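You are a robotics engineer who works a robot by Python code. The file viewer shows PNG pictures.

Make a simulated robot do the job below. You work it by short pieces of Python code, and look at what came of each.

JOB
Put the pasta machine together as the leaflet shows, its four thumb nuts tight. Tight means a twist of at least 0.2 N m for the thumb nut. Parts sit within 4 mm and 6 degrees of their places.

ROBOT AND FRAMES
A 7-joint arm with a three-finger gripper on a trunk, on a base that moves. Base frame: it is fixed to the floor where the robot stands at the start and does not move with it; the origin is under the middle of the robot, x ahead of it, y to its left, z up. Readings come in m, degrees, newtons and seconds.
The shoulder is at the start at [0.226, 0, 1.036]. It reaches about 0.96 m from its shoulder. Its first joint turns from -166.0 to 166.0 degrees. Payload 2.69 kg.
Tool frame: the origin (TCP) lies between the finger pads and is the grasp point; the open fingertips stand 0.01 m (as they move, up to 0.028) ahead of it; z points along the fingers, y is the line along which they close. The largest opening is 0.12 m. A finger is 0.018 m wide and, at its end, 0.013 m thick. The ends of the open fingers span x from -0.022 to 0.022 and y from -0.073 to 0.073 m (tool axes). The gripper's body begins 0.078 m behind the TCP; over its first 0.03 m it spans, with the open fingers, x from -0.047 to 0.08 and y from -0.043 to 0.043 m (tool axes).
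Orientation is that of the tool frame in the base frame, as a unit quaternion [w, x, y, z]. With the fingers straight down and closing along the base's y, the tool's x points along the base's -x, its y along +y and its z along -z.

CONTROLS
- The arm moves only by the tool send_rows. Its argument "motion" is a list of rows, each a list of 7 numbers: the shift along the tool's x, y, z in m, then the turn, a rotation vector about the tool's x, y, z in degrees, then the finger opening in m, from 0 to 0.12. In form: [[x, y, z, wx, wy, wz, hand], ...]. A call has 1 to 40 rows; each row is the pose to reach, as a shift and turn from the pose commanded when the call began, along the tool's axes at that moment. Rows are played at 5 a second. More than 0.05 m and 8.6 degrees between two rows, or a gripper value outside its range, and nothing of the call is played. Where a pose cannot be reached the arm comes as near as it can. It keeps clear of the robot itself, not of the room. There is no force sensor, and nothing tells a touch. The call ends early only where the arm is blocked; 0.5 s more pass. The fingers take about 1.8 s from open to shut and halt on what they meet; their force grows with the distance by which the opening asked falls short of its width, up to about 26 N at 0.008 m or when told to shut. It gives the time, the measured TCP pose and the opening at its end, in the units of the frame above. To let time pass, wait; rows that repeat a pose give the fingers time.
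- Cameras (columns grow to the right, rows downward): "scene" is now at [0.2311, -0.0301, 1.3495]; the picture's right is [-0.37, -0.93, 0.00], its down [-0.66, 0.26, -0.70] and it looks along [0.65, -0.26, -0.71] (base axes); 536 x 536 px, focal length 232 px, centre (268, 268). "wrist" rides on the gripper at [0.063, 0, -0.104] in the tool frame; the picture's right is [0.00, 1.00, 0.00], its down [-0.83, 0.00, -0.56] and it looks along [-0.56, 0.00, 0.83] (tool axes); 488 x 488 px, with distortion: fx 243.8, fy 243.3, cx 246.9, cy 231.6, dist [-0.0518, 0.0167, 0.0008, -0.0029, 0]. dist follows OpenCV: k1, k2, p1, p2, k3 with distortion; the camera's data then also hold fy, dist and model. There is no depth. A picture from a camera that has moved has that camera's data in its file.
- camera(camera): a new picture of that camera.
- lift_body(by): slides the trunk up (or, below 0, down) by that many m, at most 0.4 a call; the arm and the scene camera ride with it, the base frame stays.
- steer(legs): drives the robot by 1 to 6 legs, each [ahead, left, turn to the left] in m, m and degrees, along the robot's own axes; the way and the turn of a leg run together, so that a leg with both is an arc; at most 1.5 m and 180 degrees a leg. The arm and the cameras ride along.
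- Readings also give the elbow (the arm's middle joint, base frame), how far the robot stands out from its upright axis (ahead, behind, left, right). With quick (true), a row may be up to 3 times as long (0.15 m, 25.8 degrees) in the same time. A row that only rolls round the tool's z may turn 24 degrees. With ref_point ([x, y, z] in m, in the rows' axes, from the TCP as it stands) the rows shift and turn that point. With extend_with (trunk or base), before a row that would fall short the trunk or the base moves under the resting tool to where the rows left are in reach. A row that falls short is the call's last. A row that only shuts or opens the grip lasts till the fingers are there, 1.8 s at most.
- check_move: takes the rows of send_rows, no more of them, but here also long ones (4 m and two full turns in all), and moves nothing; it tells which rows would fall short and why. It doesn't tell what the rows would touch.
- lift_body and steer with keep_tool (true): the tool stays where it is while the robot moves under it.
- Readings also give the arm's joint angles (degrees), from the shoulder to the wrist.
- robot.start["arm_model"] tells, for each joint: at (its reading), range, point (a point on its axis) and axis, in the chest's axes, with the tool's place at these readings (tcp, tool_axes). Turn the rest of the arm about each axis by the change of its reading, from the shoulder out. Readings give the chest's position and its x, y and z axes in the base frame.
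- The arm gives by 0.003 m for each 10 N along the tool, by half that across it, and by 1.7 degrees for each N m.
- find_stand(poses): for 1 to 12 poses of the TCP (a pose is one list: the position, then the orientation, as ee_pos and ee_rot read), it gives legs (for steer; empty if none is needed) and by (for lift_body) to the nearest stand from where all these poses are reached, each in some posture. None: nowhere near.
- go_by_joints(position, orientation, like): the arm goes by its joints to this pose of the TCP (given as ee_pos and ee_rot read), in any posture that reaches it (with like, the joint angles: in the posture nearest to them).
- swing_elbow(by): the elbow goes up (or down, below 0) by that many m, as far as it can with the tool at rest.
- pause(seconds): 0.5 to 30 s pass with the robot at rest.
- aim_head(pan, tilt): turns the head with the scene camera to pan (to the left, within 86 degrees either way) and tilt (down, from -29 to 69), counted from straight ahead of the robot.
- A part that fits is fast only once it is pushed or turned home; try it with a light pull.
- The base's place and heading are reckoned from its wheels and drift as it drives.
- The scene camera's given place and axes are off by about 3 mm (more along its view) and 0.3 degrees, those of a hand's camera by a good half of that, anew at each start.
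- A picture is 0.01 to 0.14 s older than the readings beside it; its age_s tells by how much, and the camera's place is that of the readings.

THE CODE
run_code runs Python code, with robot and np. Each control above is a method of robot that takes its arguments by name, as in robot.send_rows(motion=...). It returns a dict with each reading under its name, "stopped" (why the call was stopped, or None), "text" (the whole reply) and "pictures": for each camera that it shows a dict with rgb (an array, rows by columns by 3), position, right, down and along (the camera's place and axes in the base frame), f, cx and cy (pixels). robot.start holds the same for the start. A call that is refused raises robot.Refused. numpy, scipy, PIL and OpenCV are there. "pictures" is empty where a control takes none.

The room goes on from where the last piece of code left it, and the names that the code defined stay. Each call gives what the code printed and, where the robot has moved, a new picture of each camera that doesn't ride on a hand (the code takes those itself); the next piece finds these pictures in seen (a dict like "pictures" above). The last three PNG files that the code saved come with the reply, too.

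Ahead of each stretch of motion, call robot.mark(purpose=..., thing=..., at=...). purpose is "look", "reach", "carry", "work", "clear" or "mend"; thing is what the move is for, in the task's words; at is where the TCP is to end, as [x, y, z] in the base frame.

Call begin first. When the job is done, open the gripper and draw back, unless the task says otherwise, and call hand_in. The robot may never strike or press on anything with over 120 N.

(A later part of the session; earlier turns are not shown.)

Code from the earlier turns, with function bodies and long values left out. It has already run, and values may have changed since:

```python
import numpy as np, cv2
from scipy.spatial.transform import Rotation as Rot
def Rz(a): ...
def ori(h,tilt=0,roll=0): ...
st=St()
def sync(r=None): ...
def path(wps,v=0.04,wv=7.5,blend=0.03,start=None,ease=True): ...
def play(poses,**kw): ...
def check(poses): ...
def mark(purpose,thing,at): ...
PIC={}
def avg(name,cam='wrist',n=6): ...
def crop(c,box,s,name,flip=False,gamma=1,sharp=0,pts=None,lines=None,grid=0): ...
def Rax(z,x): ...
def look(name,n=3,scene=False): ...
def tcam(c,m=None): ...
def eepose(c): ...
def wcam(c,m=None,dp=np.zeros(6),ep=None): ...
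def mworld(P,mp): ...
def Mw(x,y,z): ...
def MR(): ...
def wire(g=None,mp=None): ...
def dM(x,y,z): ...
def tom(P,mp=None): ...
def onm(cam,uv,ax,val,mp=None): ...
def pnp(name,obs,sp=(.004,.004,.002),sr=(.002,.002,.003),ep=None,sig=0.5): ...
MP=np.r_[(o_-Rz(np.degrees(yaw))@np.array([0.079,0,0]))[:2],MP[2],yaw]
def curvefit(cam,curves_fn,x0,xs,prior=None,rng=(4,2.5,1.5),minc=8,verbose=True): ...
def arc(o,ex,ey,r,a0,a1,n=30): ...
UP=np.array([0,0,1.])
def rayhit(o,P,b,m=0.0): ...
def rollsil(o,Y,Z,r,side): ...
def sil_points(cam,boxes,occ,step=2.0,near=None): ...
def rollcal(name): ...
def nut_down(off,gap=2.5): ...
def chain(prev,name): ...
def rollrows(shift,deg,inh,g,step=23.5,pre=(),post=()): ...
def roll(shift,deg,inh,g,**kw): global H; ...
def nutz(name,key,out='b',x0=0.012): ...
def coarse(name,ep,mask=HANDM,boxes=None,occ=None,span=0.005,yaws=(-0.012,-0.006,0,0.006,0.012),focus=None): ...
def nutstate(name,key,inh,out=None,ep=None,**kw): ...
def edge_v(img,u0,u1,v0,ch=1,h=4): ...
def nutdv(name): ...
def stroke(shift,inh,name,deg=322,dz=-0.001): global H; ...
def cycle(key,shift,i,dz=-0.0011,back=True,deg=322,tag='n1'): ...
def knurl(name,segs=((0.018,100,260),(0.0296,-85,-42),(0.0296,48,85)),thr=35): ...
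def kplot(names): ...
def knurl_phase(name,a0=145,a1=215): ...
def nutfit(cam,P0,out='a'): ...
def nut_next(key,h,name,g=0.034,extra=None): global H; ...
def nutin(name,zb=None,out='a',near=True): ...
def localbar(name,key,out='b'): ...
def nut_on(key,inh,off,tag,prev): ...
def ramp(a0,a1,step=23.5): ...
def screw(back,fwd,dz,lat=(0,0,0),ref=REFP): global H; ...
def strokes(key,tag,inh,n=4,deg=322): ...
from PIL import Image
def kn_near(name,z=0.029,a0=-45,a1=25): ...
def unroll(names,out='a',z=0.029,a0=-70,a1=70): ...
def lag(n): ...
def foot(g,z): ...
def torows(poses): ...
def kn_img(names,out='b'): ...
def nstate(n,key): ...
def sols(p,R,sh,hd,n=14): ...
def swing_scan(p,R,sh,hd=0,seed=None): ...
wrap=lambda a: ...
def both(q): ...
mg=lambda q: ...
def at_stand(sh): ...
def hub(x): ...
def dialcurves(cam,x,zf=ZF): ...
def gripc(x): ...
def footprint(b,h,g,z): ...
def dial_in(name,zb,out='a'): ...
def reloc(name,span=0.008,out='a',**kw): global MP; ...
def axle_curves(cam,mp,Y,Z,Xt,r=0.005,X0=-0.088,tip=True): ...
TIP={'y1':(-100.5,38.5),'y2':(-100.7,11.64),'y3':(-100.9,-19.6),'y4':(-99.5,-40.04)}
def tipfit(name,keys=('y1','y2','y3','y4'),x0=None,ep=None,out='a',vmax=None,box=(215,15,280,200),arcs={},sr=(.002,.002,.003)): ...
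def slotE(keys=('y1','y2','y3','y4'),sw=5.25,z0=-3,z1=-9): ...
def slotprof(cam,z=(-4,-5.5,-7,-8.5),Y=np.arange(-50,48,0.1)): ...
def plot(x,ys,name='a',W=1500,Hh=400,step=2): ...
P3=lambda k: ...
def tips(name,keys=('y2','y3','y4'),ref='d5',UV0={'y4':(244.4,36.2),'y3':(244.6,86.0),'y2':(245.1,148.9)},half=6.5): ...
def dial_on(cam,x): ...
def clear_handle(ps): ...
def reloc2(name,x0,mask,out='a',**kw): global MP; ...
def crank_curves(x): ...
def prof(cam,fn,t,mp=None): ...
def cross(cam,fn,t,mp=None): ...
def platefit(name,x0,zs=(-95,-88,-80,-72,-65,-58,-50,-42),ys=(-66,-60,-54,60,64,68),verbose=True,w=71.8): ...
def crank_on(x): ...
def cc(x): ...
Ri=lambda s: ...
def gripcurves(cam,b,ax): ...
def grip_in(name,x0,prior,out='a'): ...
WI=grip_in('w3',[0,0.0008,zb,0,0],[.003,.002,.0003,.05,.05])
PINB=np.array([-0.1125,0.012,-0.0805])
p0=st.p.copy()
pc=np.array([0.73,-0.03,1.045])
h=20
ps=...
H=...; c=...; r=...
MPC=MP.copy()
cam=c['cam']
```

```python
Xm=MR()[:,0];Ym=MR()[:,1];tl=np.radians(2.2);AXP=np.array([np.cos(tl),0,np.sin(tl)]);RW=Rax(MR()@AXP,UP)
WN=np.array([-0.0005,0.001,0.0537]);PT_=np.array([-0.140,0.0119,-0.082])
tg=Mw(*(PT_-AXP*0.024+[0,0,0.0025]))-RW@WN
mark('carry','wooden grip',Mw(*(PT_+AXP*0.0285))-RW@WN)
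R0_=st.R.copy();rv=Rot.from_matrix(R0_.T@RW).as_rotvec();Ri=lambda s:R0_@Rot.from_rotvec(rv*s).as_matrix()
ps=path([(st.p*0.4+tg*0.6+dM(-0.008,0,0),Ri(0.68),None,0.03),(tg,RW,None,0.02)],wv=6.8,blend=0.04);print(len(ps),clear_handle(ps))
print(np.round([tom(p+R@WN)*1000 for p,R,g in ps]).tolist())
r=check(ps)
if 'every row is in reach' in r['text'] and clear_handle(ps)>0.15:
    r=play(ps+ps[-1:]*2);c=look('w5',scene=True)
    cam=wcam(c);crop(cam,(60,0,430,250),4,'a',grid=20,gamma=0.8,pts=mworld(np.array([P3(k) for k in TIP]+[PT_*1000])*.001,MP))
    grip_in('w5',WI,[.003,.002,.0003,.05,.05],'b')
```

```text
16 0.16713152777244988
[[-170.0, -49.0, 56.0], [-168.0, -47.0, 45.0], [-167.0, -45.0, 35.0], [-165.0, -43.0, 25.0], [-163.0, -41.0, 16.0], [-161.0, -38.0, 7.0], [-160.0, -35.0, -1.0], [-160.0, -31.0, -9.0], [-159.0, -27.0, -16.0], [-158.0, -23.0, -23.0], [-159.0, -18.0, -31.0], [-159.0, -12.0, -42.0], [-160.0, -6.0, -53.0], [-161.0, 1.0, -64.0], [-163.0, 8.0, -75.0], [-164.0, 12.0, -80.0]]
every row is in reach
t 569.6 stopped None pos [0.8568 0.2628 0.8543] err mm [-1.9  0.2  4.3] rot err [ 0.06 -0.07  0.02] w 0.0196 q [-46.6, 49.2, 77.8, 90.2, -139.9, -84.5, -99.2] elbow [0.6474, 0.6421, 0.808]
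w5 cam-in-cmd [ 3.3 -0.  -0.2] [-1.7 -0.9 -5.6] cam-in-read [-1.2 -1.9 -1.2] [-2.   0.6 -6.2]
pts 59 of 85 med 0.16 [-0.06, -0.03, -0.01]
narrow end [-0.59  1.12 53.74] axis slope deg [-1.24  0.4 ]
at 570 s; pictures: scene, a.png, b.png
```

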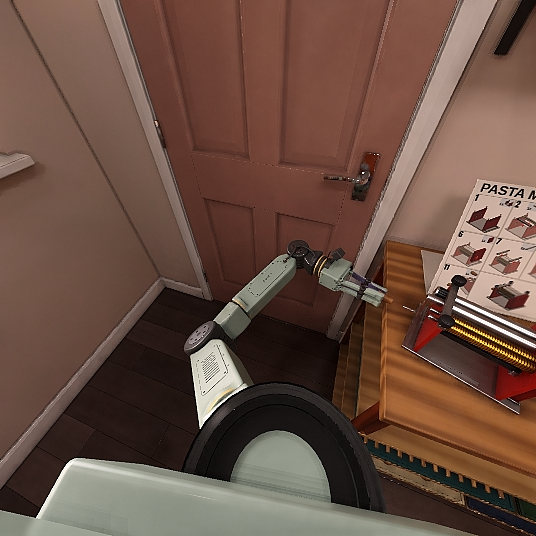

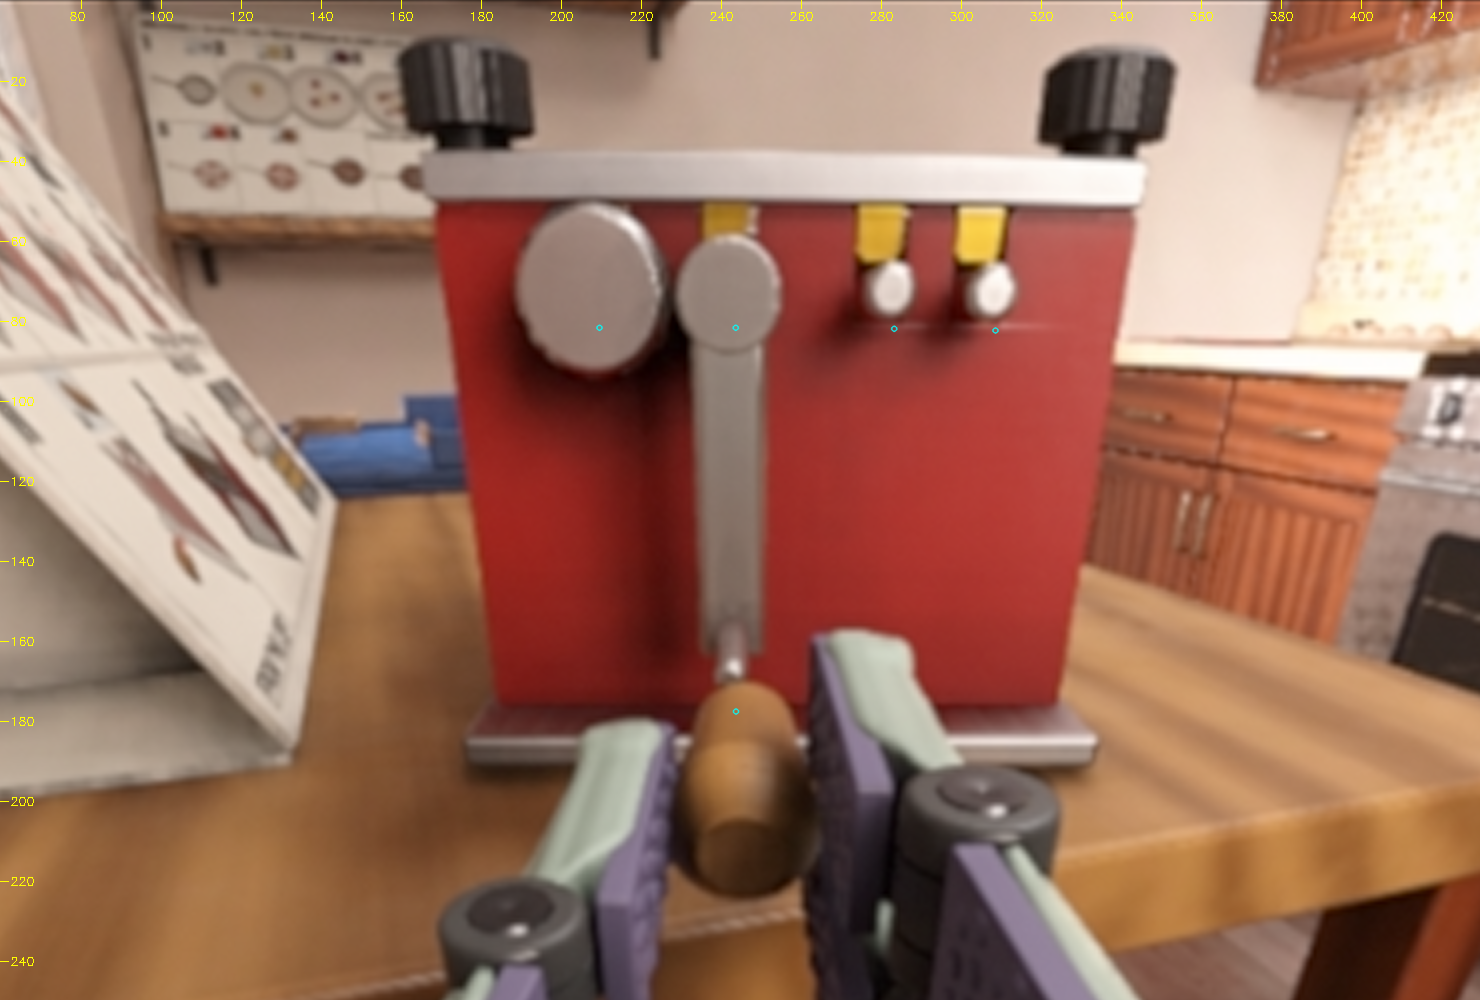

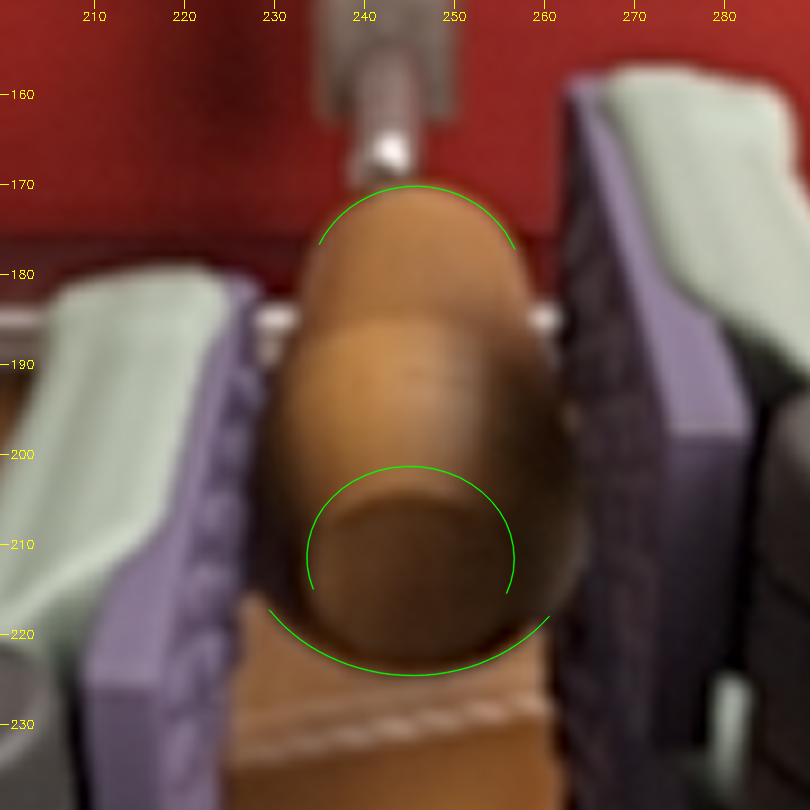

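```python
pm,Rm=pnp('w5',[(P3('y4'),(307.5,72.8)),(P3('y3'),(282.3,72.3)),((-83,72,-105.35),(184,175.8)),((-83,-72,-105.35),(324,175.5))],sp=(.005,.005,.008),sig=0.6)
ep=eepose(c);x0=np.r_[Mw(*pm)-ep[0],Rot.from_matrix(MR()@Rm@ep[1].T).as_rotvec()]
ZS=(-98,-90,-80,-70,-60,-50,-40,-30,-20,-10);YS=(-66,-60,-54,-5,0,56,62,68)
pm,Rm=platefit('w5',x0,zs=ZS,ys=YS);cam=c['cam'];print('narrow end',(pm+Rm@WN)*1000,'rot',np.degrees(Rot.from_matrix(Rm@(MR().T@RW).T).as_rotvec()))
print('plate bottom',[cross(cam,lambda v:(-83,y,v),np.arange(-108.5,-102,0.1)) for y in(-60,-50,45,60)])
print('hub',onm(cam,(241.8,73),0,-0.115)*1000,'y3',onm(cam,(282.3,72.3),0,-0.1009)*1000)
pin=[mworld(arc(PT_+AXP*k,np.array([0,1,0]),UP,r_,0,360),MP) for k,r_ in((0,0.0018),(0.0015,0.003),(0.0285,0.003))]
a=crop(cam,(225,145,260,180),20,None,grid=5,gamma=0.8,sharp=0.7,lines=pin);b_=crop(cam,(225,145,260,180),20,None,grid=5,gamma=0.8,sharp=0.7);Image.fromarray(np.hstack([a,b_])).save('a.png')
```

```text
res [[0.1, 0.3], [-0.4, 0.3], [-0.4, -0.6], [0.7, -0.2]] dx [-1.1  0.5 -6.2 -0.2 -0.2 -0.6] tool in frame [-217.59   10.07  -84.43]
w5 17 [0.3, -0.0, 0.3, -0.1, 0.2, 0.1, 0.1, -0.2, -0.2, -0.1, -0.2, 0.0, -0.1, -0.0, 0.0, 0.1, -0.0] dx [-0.9  1.1 -6.4  1.3  1.5 -0.5] tool [-218.14    9.95  -84.68]
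narrow end [-164.4548    8.8955  -83.2196] rot [-0.0781  0.1094 -0.0618]
plate bottom [(-105.27, 40), (-105.26, 43), (-105.33, 35), (-105.37, 38)]
hub [-115.       11.4303  -17.845 ] y3 [-100.9     -19.916   -16.6065]
at 570 s; pictures: a.png
```

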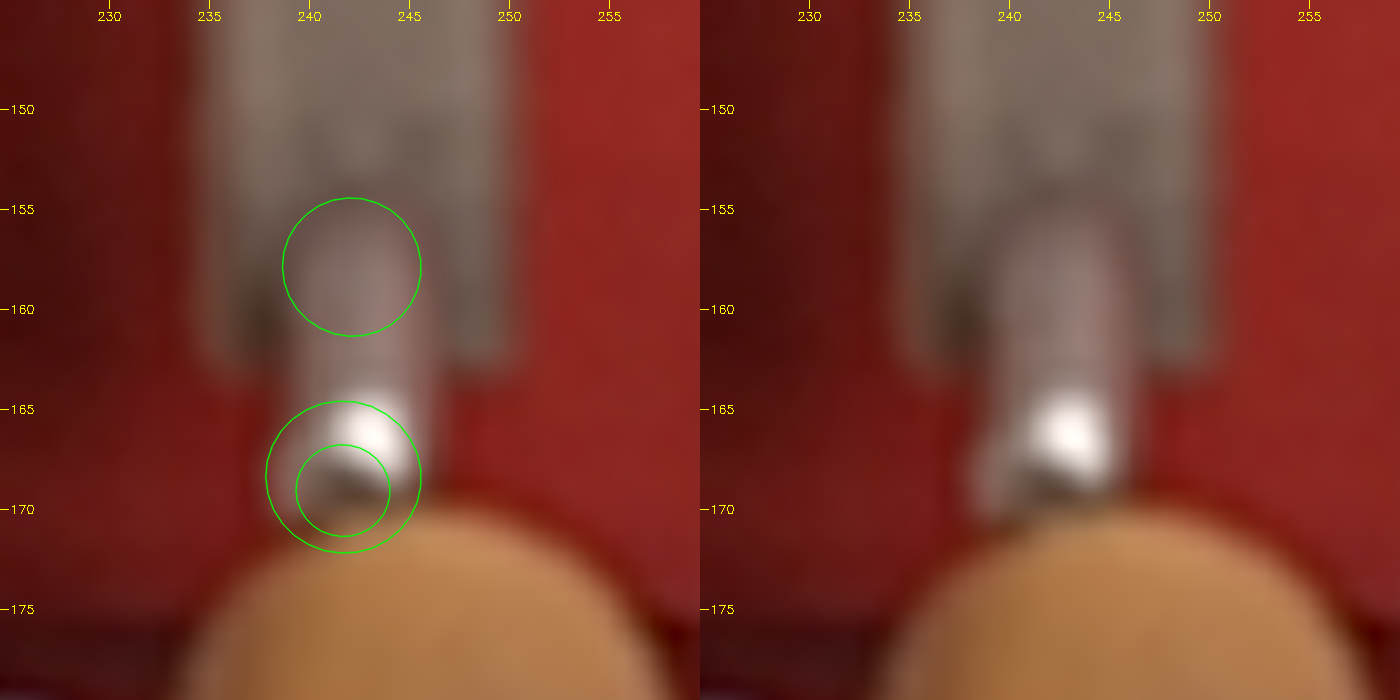

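```python
PT_=np.array([-0.140,0.0115,-0.082])
def off_pin(pm,Rm):
    d=pm+Rm@WN-PT_;s=d@AXP;l=d-s*AXP;print('along',round(s*1000,2),'side',round(l[1]*1000,2),'up',round(l[2]*1000,2));return s,l
s,l=off_pin(pm,Rm);d=AXP*(-0.004-s)-l
ps=path([(st.p+dM(*(d*[0.5,1,0.7])),None,None,0.006),(st.p+dM(*d),None,None,0.005)],blend=0.004);r=play(ps+ps[-1:]*2)
c=look('w6');pm,Rm=platefit('w6',PIC['w5']['dx'],zs=ZS,ys=YS);s,l=off_pin(pm,Rm);cam=c['cam']
print('plate bottom',[cross(cam,lambda v:(-83,y,v),np.arange(-108.5,-102,0.1)) for y in(-66,-60,50,60)])
print('arm edges',[(cross(cam,lambda v:(-113,v,z),np.arange(2,8,0.1))[0],cross(cam,lambda v:(-113,v,z),np.arange(15,21,0.1))[0]) for z in(-40,-60,-70,-78)])
cm=PIC['w5']['cam'];print('before',[(cross(cm,lambda v:(-113,v,z),np.arange(2,8,0.1))[0],cross(cm,lambda v:(-113,v,z),np.arange(15,21,0.1))[0]) for z in(-40,-60,-70,-78)])
crop(cam,(200,130,290,230),8,'a',grid=10,gamma=0.8,sharp=0.5,lines=[mworld(arc(PT_+AXP*k,np.array([0,1,0]),UP,r_,0,360),MP) for k,r_ in((0.0285,0.003),)]);None
```

```text
along -24.48 side -2.6 up -0.28
t 571.1 stopped None pos [0.852  0.2438 0.8536] err mm [0.3 0.6 2.5] rot err [ 0.13 -0.04 -0.27] w 0.0196 q [-45.4, 48.4, 78.1, 91.8, -138.8, -82.2, -99.9] elbow [0.65, 0.6351, 0.8053]
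w6 cam-in-cmd [ 1.  -0.5  0.1] [-2.5  0.7 -4.9] cam-in-read [-1.8  0.1  0.5] [ 2.2  3.  -4.3]
w6 18 [0.3, 0.2, -0.0, -0.1, 0.1, 0.1, -0.2, -0.2, 0.0, -0.2, -0.1, -0.1, 0.1, -0.0, 0.0, 0.1, 0.1, 0.0] dx [-0.7  0.4 -5.1  1.6  1.8 -0.8] tool [-197.6    14.01  -84.3 ]
along -3.95 side 1.28 up -0.67
plate bottom [(-105.92, 43), (-104.97, 42), (-105.3, 163), (-105.21, 37)]
arm edges [(5.02, 18.24), (5.19, 17.86), (4.96, 17.85), (5.17, 18.02)]
before [(5.17, 18.03), (4.97, 17.87), (5.1, 17.62), (4.92, 17.84)]
at 571 s; pictures: scene, a.png
```

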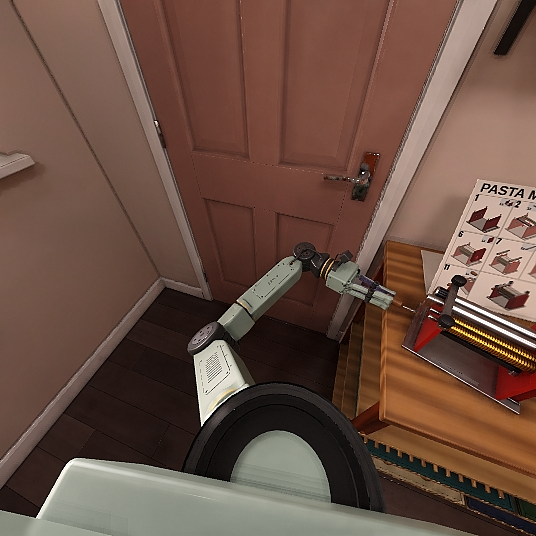

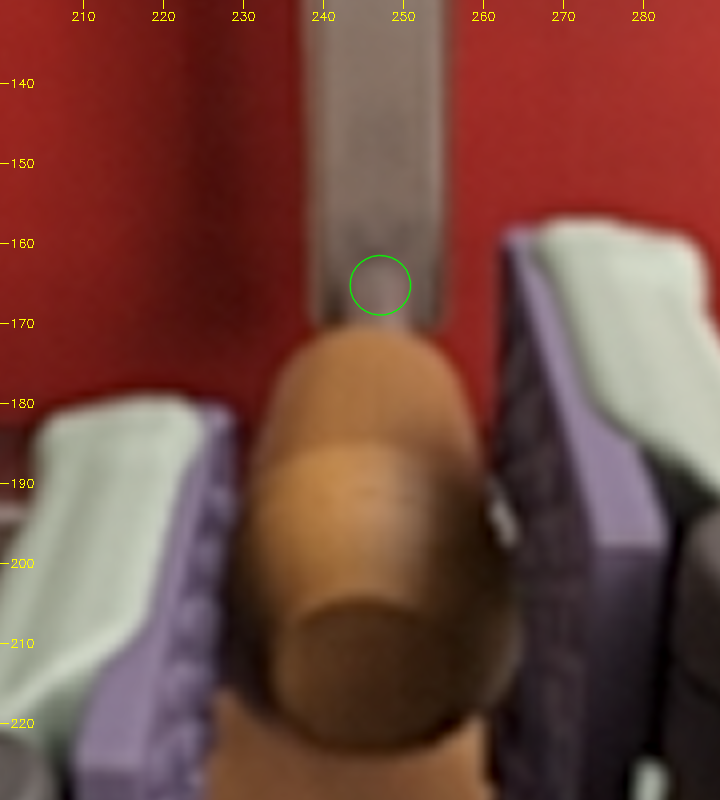

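```python
d=AXP*0.002-l*[0,0.9,1]
ps=path([(st.p+dM(*d),None,None,0.0015)]);r=play(ps+ps[-1:]*2)
c=look('w7');pm,Rm=platefit('w7',PIC['w6']['dx'],zs=ZS,ys=YS);s,l=off_pin(pm,Rm);cam=c['cam']
x=grip_in('w7',WI,[.003,.002,.0003,.05,.05],None)
```

```text
t 572.2 stopped None pos [0.8506 0.2416 0.854 ] err mm [ 0.8 -0.4  2.2] rot err [ 0.02 -0.01 -0.16] w 0.0196 q [-45.5, 48.3, 78.2, 92.3, -138.7, -81.9, -100.2] elbow [0.648, 0.6378, 0.8078]
w7 cam-in-cmd [ 1.7 -1.1  1.4] [-2.4  0.3 -5.5] cam-in-read [-0.5  0.1  1.4] [ 0.4  0.6 -5.3]
w7 17 [0.2, 0.2, 0.1, -0.1, 0.3, -0.1, -0.1, -0.3, 0.0, -0.3, -0.0, 0.0, 0.1, -0.1, -0.0, 0.0, -0.0] dx [-1.2  1.5 -5.2  1.4  1.  -0.4] tool [-195.4    12.83  -83.4 ]
along -1.71 side 0.18 up 0.17
pts 65 of 85 med 0.15 [-0.06, 0.03, -0.14]
narrow end [-0.51  1.08 53.66] axis slope deg [-1.51  0.22]
at 572 s; pictures: scene
```

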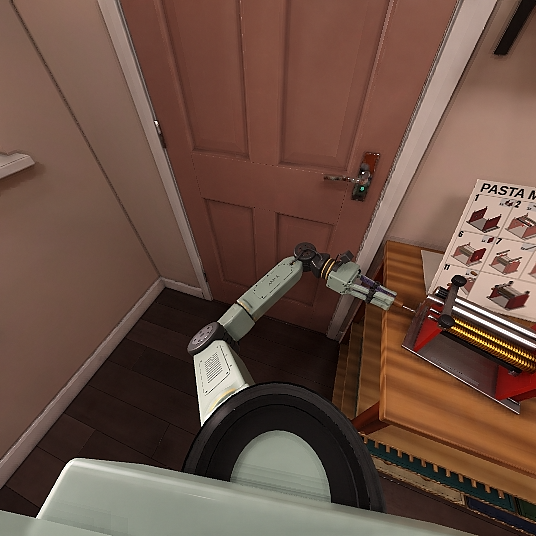

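```python
mark('work','wooden grip',Mw(*(PT_+AXP*0.0285))-RW@WN)
d=AXP*0.008;ps=path([(st.p+dM(*d),None,None,0.002)]);r=play(ps+ps[-1:])
c=look('w8');pm,Rm=platefit('w8',PIC['w7']['dx'],zs=ZS,ys=YS);s,l=off_pin(pm,Rm);cam=c['cam']
x=grip_in('w8',WI,[.003,.002,.0003,.05,.05],None)
print('arm edges',[(cross(cam,lambda v:(-113,v,z),np.arange(2,8,0.1))[0],cross(cam,lambda v:(-113,v,z),np.arange(15,21,0.1))[0]) for z in(-40,-60,-70)])
crop(cam,(170,40,320,230),5,'a',grid=10,gamma=0.8,sharp=0.5,lines=[mworld(arc(PT_+AXP*k,np.array([0,1,0]),UP,r_,0,360),MP) for k,r_ in((0.0285,0.003),)]+[mworld(arc(np.array([-115,11.4,-17.8]),np.array([0,1,0]),UP,9,0,360)*.001,MP)]);None
```

```text
t 573.5 stopped None pos [0.8459 0.2364 0.8541] err mm [-0.2  1.5  2. ] rot err [ 0.13 -0.03 -0.05] w 0.0196 q [-45.7, 48.5, 79.1, 93.2, -138.7, -80.6, -100.1] elbow [0.6489, 0.6343, 0.805]
w8 cam-in-cmd [ 1.5  0.9 -1.2] [ 0.7 -4.1 -4.3] cam-in-read [-0.8  0.2 -0.2] [ 1.5 -1.9 -3.7]
w8 17 [0.3, 0.0, 0.2, 0.1, -0.1, -0.1, -0.3, 0.0, -0.3, 0.0, -0.1, 0.0, -0.0, 0.0, 0.1, 0.0, -0.0] dx [-0.3  0.5 -5.1  1.8  1.7 -0.3] tool [-188.96   12.22  -83.41]
along 4.72 side -0.3 up -0.26
pts 64 of 85 med 0.21 [-0.06, 0.03, -0.18]
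narrow end [-0.62  1.14 53.65] axis slope deg [-1.81  0.19]
arm edges [(4.81, 17.94), (4.7, 17.6), (4.59, 17.3)]
at 574 s; pictures: scene, a.png
```

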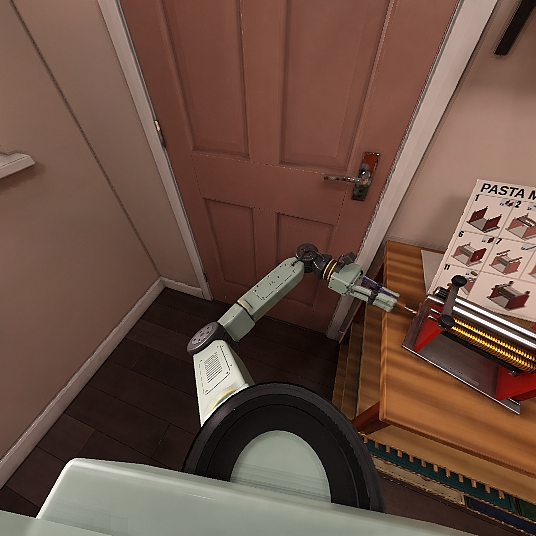

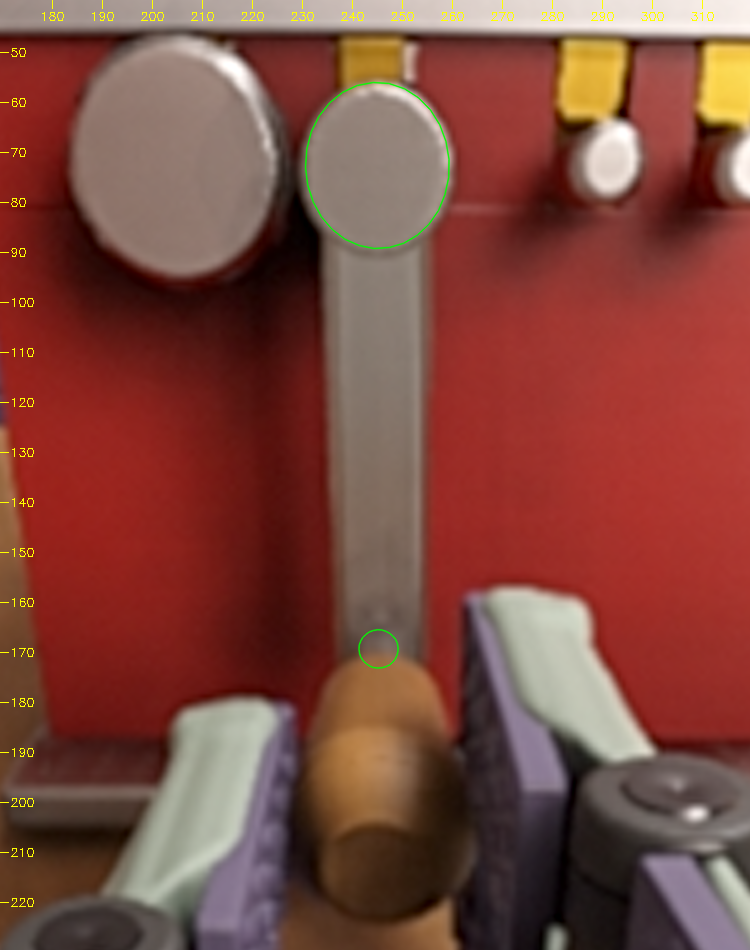

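```python
d=AXP*0.008+np.array([0,0.0002,0.0002]);ps=path([(st.p+dM(*d),None,None,0.0025)]);r=play(ps+ps[-1:])
c=look('w9');pm,Rm=platefit('w9',PIC['w8']['dx'],zs=ZS,ys=YS);s,l=off_pin(pm,Rm);cam=c['cam']
x=grip_in('w9',WI,[.003,.002,.0003,.05,.05],None)
for n in ('w6','w7','w8','w9'): print(n,(PIC[n]['pm']-tom(PIC[n]['cmd_p']))*1000)
```

```text
t 574.9 stopped None pos [0.8417 0.2271 0.8555] err mm [-1.  -0.5  2.9] rot err [ 0.02 -0.01 -0.16] w 0.0196 q [-45.2, 48.0, 79.2, 94.1, -138.2, -79.5, -100.6] elbow [0.6481, 0.6306, 0.8039]
w9 cam-in-cmd [0.7 0.6 1.6] [-2.9  0.6 -4.5] cam-in-read [-2.2  0.2  0.5] [-0.1  0.9 -4.4]
w9 18 [0.2, 0.1, 0.0, 0.2, 0.1, 0.6, -0.3, -0.4, -0.2, -0.4, 0.1, -0.0, -0.1, -0.0, 0.0, 0.0, 0.0, 0.0] dx [-1.   0.1 -5.   1.7  1.7 -0.2] tool [-177.73   12.14  -82.51]
along 15.98 side -0.51 up 0.39
pts 60 of 85 med 0.2 [-0.05, 0.05, -0.22]
narrow end [-2.24  0.9  53.69] axis slope deg [-4.61 -0.17]
w6 [-0.3911 -1.4964 -3.3871]
w7 [-0.1907 -1.521  -3.2355]
w8 [-1.7445 -2.1388 -3.5553]
w9 [ 1.4898 -2.4122 -3.1567]
at 575 s; pictures: scene
```

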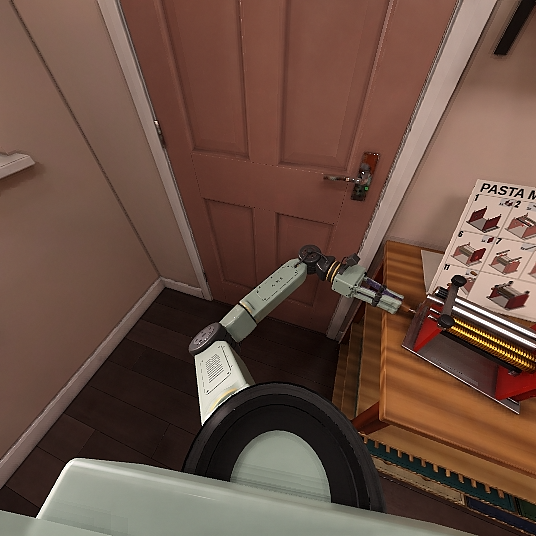

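```python
ims=[crop(tcam(PIC[n]),(220,140,272,232),9,None,grid=10,gamma=0.7,sharp=0.6) for n in('w7','w8','w9')];Image.fromarray(np.hstack(ims)).save('a.png')
sc=avg('w9_s','scene',n=6)
ims=[crop(PIC[n],(375,280,440,330),11,None,grid=10,gamma=0.7,sharp=0.3) for n in('w5_s','w9_s')];Image.fromarray(np.hstack(ims)).save('b.png')
crop(cam,(170,30,320,230),5,'c',grid=10,gamma=0.8,sharp=0.5,lines=[mworld(arc(PT_+AXP*k,np.array([0,1,0]),UP,r_,0,360),MP) for k,r_ in((0.0285,0.003),)]+[mworld(arc(np.array([-115,11.4,-17.8]),np.array([0,1,0]),UP,9,0,360)*.001,MP)]);None
```

```text
at 575 s; pictures: a.png, b.png, c.png
```

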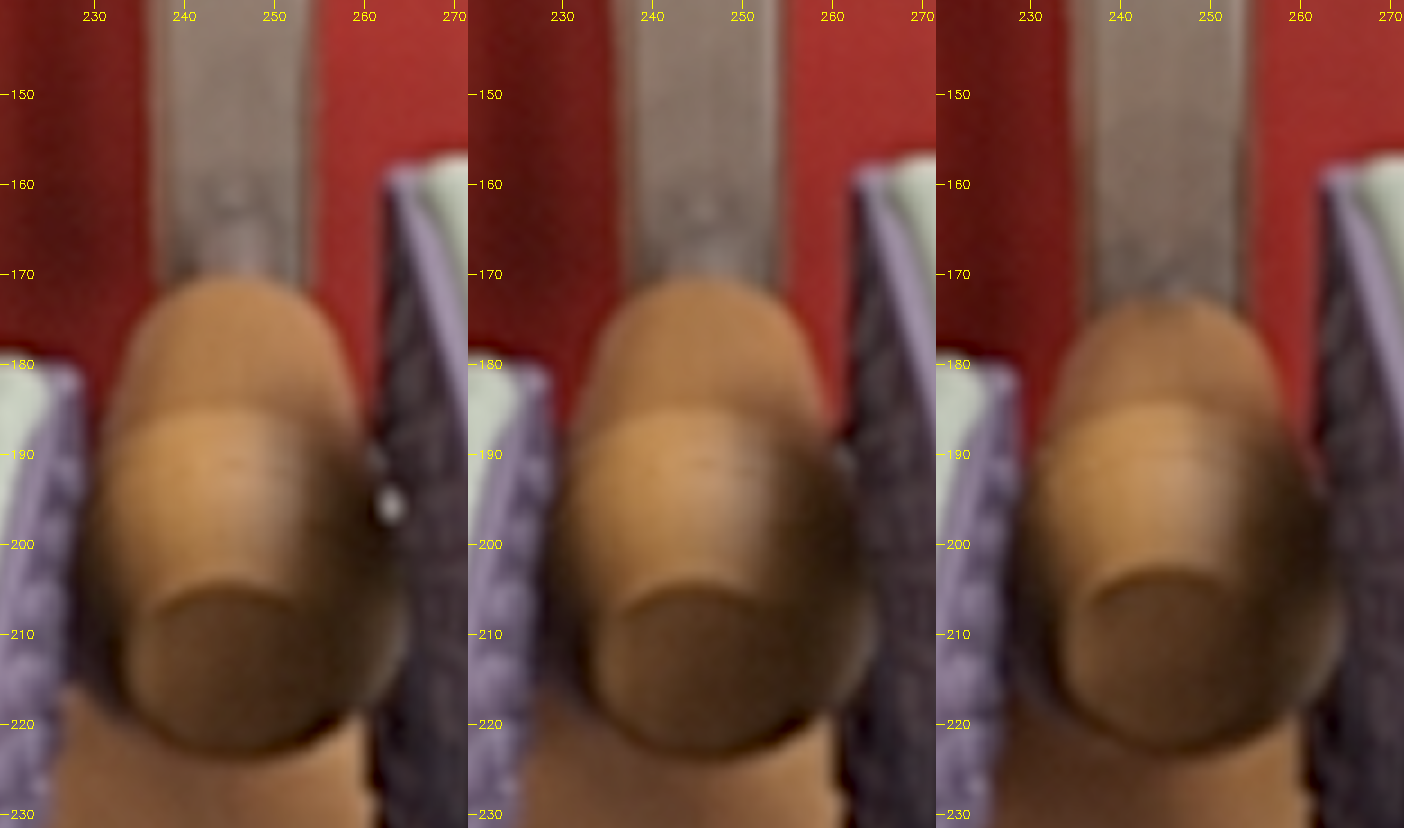

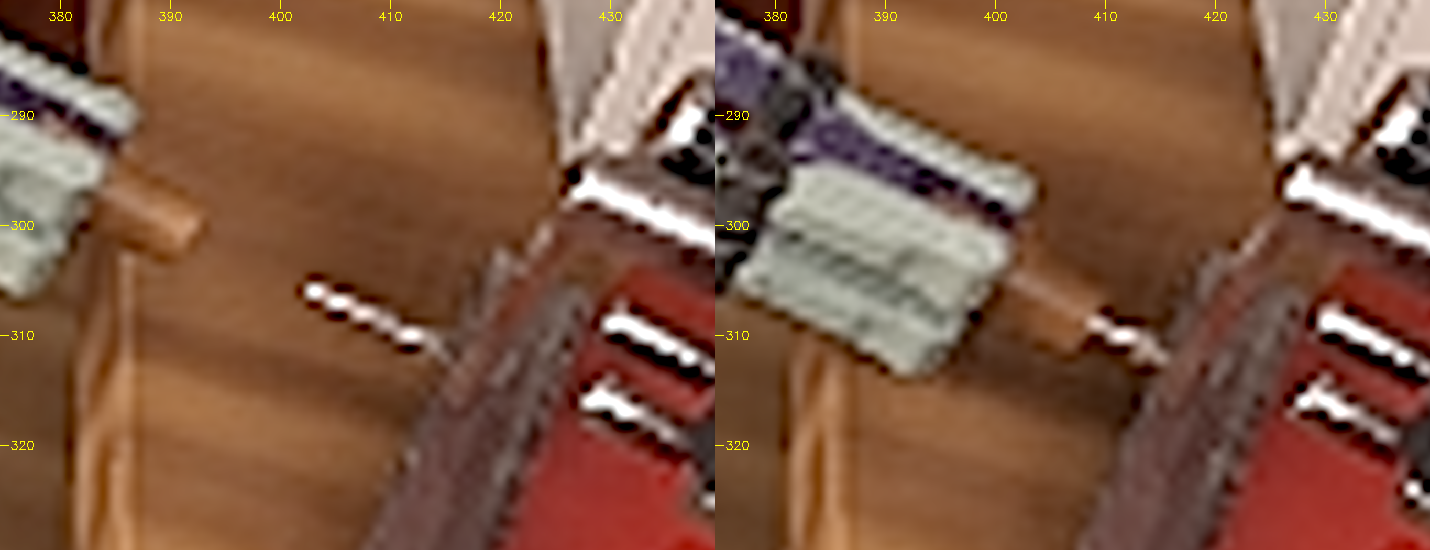

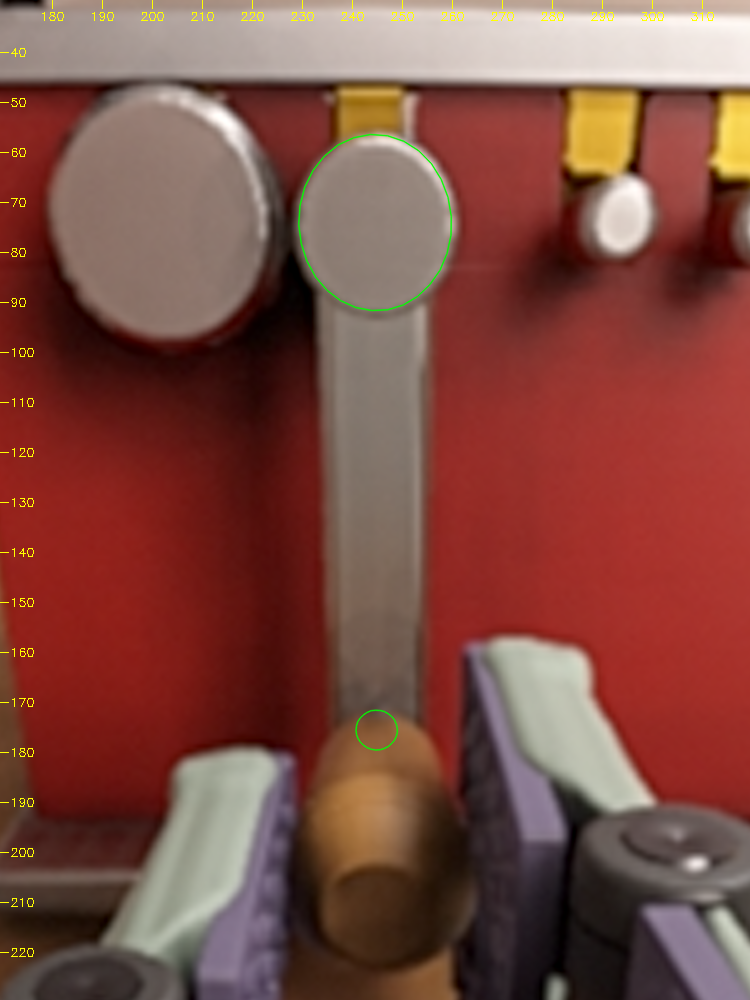

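```python
d=AXP*0.009+np.array([0,0.0003,-0.0013]);ps=path([(st.p+dM(*(d*[0.3,1,1])+[0,0,-0.0002]),None,None,0.002),(st.p+dM(*d),None,None,0.002)],blend=0.001);r=play(ps+ps[-1:])
c=look('w10');pm,Rm=platefit('w10',PIC['w9']['dx'],zs=ZS,ys=YS);s,l=off_pin(pm,Rm);cam=c['cam']
x=grip_in('w10',WI,[.003,.002,.0003,.05,.05],None);print((pm-tom(st.p))*1000)
sc=avg('w10_s','scene',n=6)
ims=[crop(PIC[n],(375,280,440,330),11,None,grid=10,gamma=0.7,sharp=0.3) for n in('w9_s','w10_s')];Image.fromarray(np.hstack(ims)).save('b.png')
crop(cam,(170,30,320,230),5,'c',grid=10,gamma=0.8,sharp=0.5,lines=[mworld(arc(np.array([-115,11.4,-17.8]),np.array([0,1,0]),UP,9,0,360)*.001,MP)]);None
```

```text
t 576.4 stopped None pos [0.8383 0.2227 0.8542] err mm [-0.5  3.2  2.5] rot err [ 0.09  0.04 -0.09] w 0.0196 q [-44.9, 47.6, 79.3, 94.5, -137.8, -78.9, -100.7] elbow [0.6486, 0.6328, 0.8042]
w10 cam-in-cmd [ 1.6 -0.4 -2.4] [-1.4  0.3 -4.8] cam-in-read [-1.2 -2.   0. ] [ 0.1  1.4 -3.5]
w10 17 [0.3, -0.0, 0.1, 0.1, 0.3, -0.2, -0.1, -0.2, -0.3, -0.0, -0.0, 0.1, 0.0, 0.0, 0.0, 0.0, -0.1] dx [-0.2 -0.  -5.2  1.1  1.   0.1] tool [-172.74   13.07  -83.49]
along 20.92 side 0.5 up -0.79
pts 57 of 85 med 0.18 [-0.01, 0.02, -0.29]
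narrow end [-1.87  0.89 53.57] axis slope deg [-3.9 -0.1]
[-2.5168 -1.7861 -3.1814]
at 576 s; pictures: scene, b.png, c.png
```

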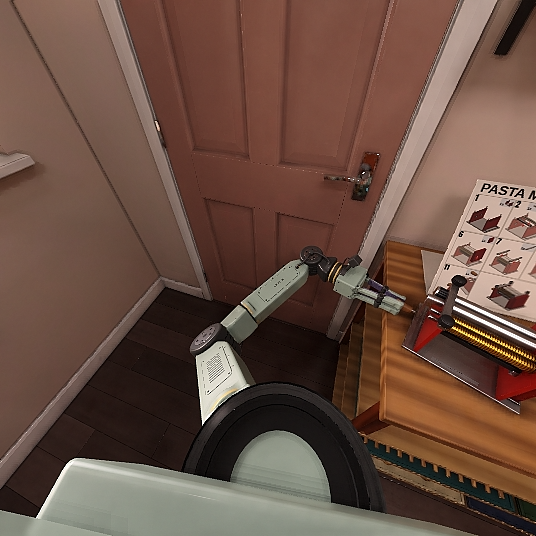

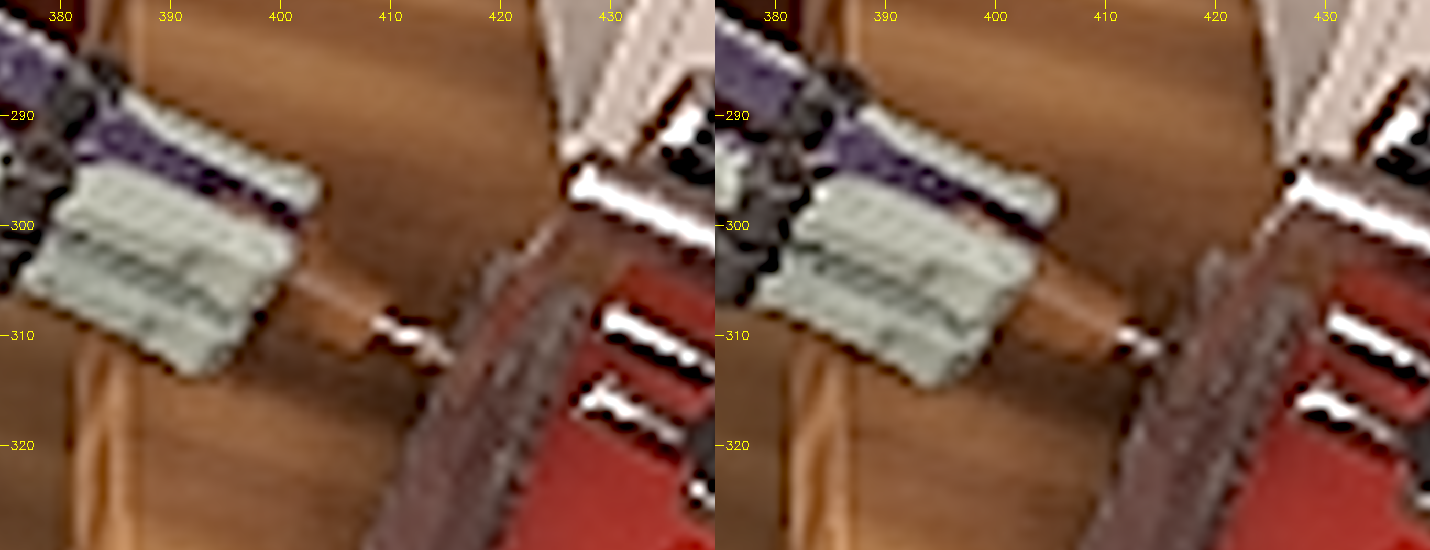

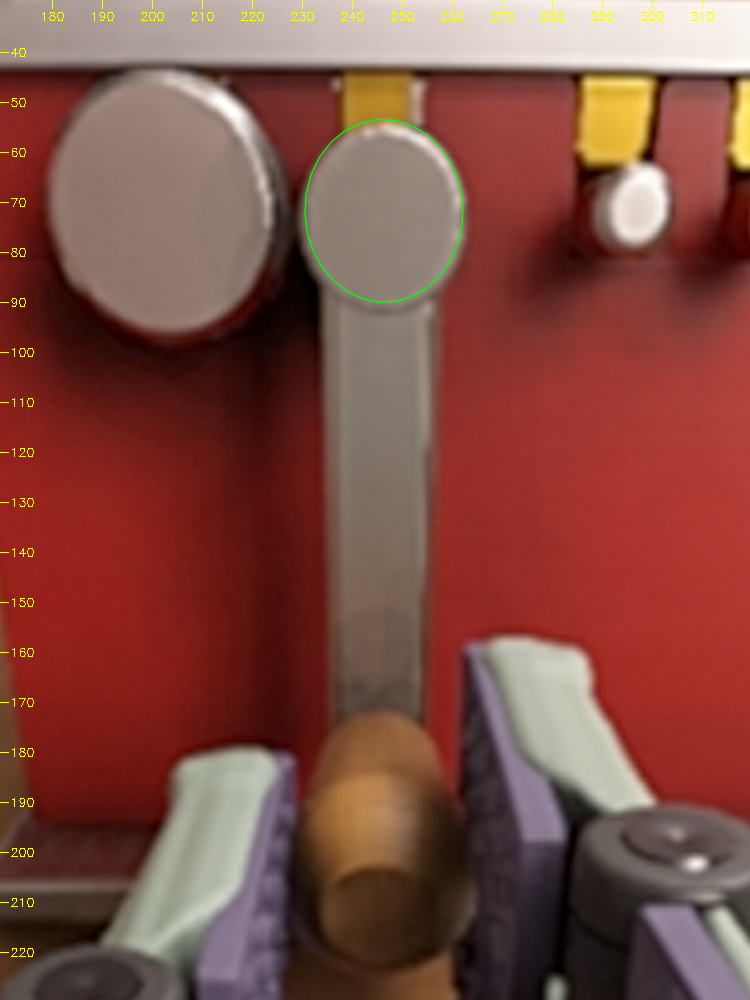

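```python
mark('mend','wooden grip',Mw(-0.186,0.012,-0.085))
p1=st.p+dM(*(-AXP*0.003))
ps=[(p1,st.R,0.0),(p1,st.R,0.031)]
ps+=path([(p1+dM(*(-AXP*0.026)),None,None,0.008)],start=ps[-1]);r=play(ps+ps[-1:])
c=look('w11',scene=True);pm,Rm=platefit('w11',PIC['w10']['dx'],zs=ZS,ys=YS);cam=c['cam']
def grip_on(name,x0=(-120,11.5,-81,0.05),out='a',prior=(6,1,0.4,0.03)):
    cam=PIC[name]['cam']
    def fn(x):
        b=Mw(*(np.array(x[:3])*.001));ax=-MR()@np.array([np.cos(x[3]),0,np.sin(x[3])]);e=cam['position']-b;e-=ax*(e@ax);e/=np.linalg.norm(e);g=np.cross(ax,e)
        return [arc(b,e,g,0.0081,-65,65,25),arc(b+ax*0.0395,-e,g,0.0106,-85,85,30),arc(b+ax*0.044,e,g,0.0061,-110,110,30)]
    x,L=curvefit(cam,fn,x0,[1,1,1,.01],prior=prior,rng=(4,2.5,1.5));print('grip mouth',x[:3],'slope',np.degrees(x[3]))
    if out: crop(cam,(205,135,285,225),10,out,grid=10,gamma=0.7,sharp=0.5,lines=L)
    return x
x=grip_on('w11')
ims=[crop(PIC[n],(375,280,440,330),11,None,grid=10,gamma=0.7,sharp=0.3) for n in('w10_s','w11_s')];Image.fromarray(np.hstack(ims)).save('b.png')
```

```text
t 578.9 stopped None pos [0.8511 0.2458 0.8535] err mm [-0.9  0.5  2.9] rot err [-0.02  0.07  0.02] w 0.0306 q [-45.9, 48.2, 78.1, 92.0, -138.8, -82.3, -100.0] elbow [0.6468, 0.6362, 0.8059]
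w11 cam-in-cmd [ 2.7  0.9 -0.4] [-0.1  2.6 -4.2] cam-in-read [-0.2 -0.2 -0.4] [-0.5  1.7 -3.4]
w11 17 [0.2, 0.0, 0.2, -0.2, 0.2, 0.1, -0.1, -0.2, 0.0, -0.2, -0.1, -0.1, 0.1, -0.0, 0.1, 0.1, 0.0] dx [-1.4  0.3 -5.9  1.6  1.9 -1. ] tool [-199.1    11.87  -84.35]
pts 57 of 85 med 0.29 [-0.06, 0.11, -0.26]
grip mouth [-123.4627   11.072   -80.5507] slope 2.377777057029679
at 579 s; pictures: scene, a.png, b.png
```

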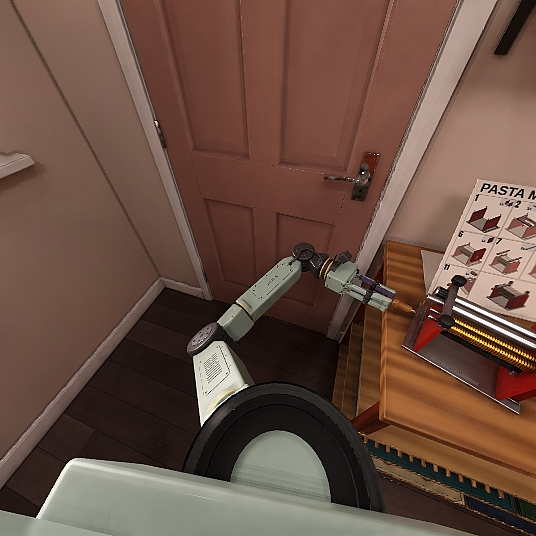

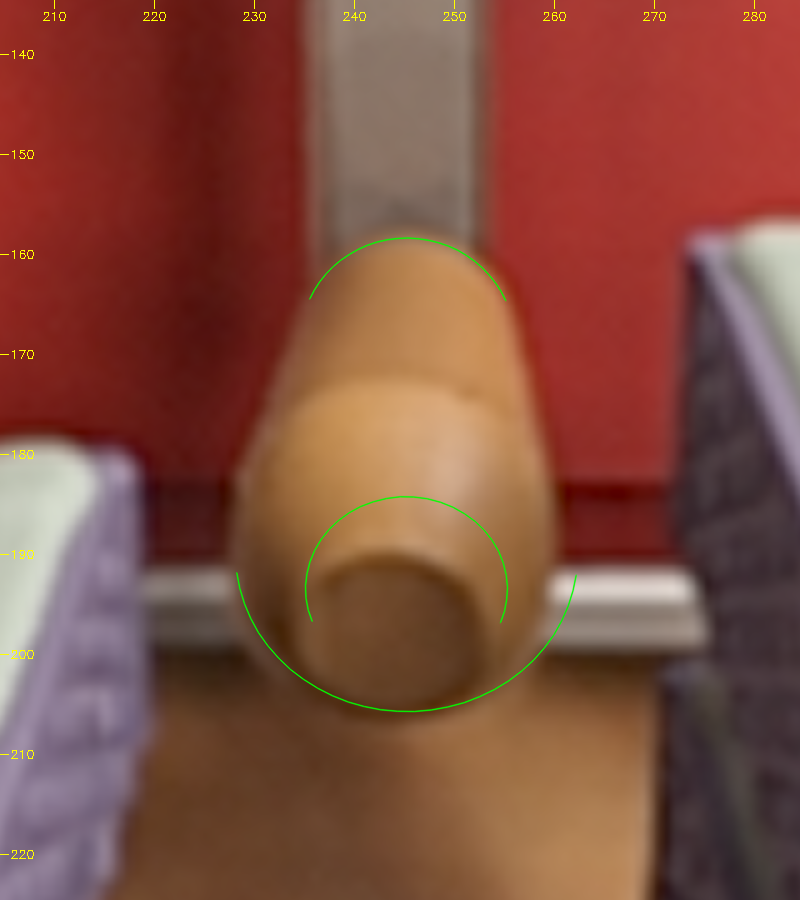

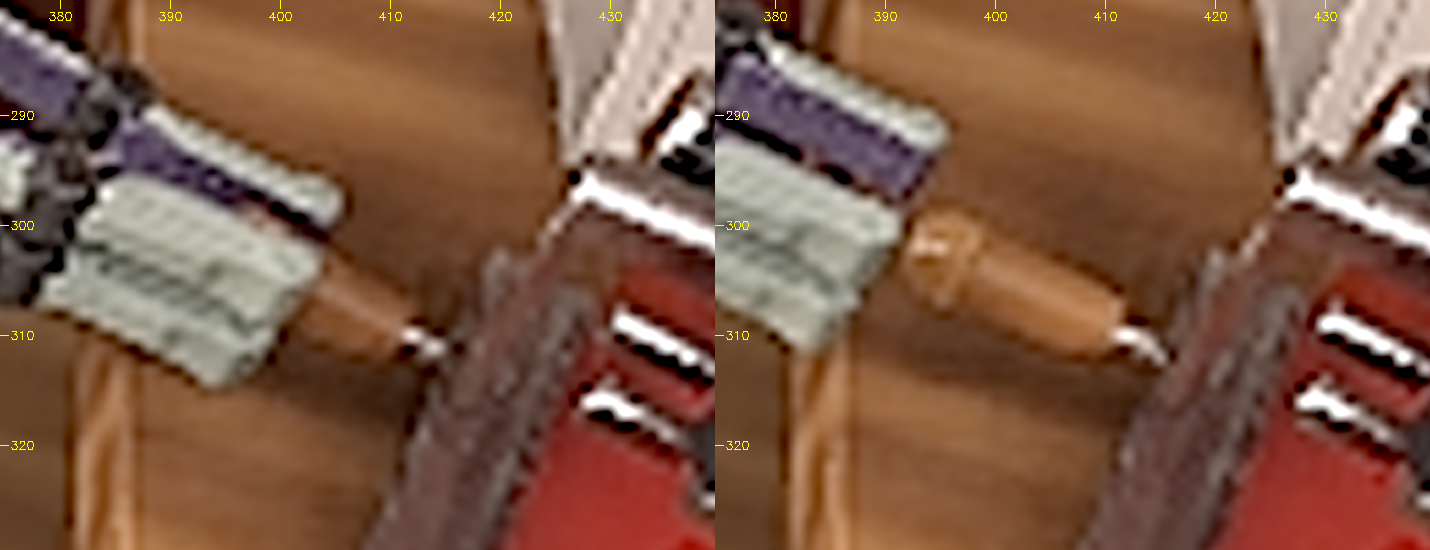

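```python
print('end face',onm(cam,(243.3,198.5),0,-0.1643)*1000)
mark('work','wooden grip',Mw(-0.184,0.0095,-0.0835))
A4=np.array([np.cos(0.07),0,np.sin(0.07)])
p1=st.p+dM(0,-0.0022,0)
ps=[(p1,st.R,0.012),(p1,st.R,0.0)]
ps+=path([(p1+dM(*(A4*0.005)),None,None,0.003),(p1+dM(*(A4*0.0165)),None,None,0.002)],start=ps[-1],blend=0.001);r=play(ps+ps[-1:])
c=look('w12',scene=True);pm,Rm=platefit('w12',PIC['w11']['dx'],zs=ZS,ys=YS);cam=c['cam'];print((pm-tom(st.p))*1000)
crop(cam,(170,30,320,230),5,'a',grid=10,gamma=0.8,sharp=0.5,lines=[mworld(arc(np.array([-115,11.4,-17.8]),np.array([0,1,0]),UP,9,0,360)*.001,MP)])
ims=[crop(PIC[n],(375,280,440,330),11,None,grid=10,gamma=0.7,sharp=0.3) for n in('w11_s','w12_s')];Image.fromarray(np.hstack(ims)).save('b.png')
```

```text
end face [-164.3      12.246   -86.9801]
t 581.8 stopped None pos [0.8419 0.2319 0.855 ] err mm [-0.7  0.2  3.3] rot err [-0.02  0.06 -0.2 ] w 0.0001 q [-45.9, 48.0, 79.5, 94.1, -138.5, -79.9, -100.3] elbow [0.6458, 0.6354, 0.8024]
w12 cam-in-cmd [2.5 0.6 1.2] [-1.2  1.2 -4.9] cam-in-read [-0.7  0.3  1. ] [ 2.3  0.3 -4.1]
w12 17 [0.2, -0.0, 0.2, 0.2, 0.0, -0.1, -0.2, -0.1, -0.2, -0.0, -0.1, 0.0, 0.0, 0.0, 0.0, 0.0, -0.0] dx [-0.7  0.5 -6.   1.4  1.6 -0.5] tool [-182.34   10.26  -83.24]
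[ 0.4041 -2.3944 -2.9748]
at 582 s; pictures: scene, a.png, b.png
```

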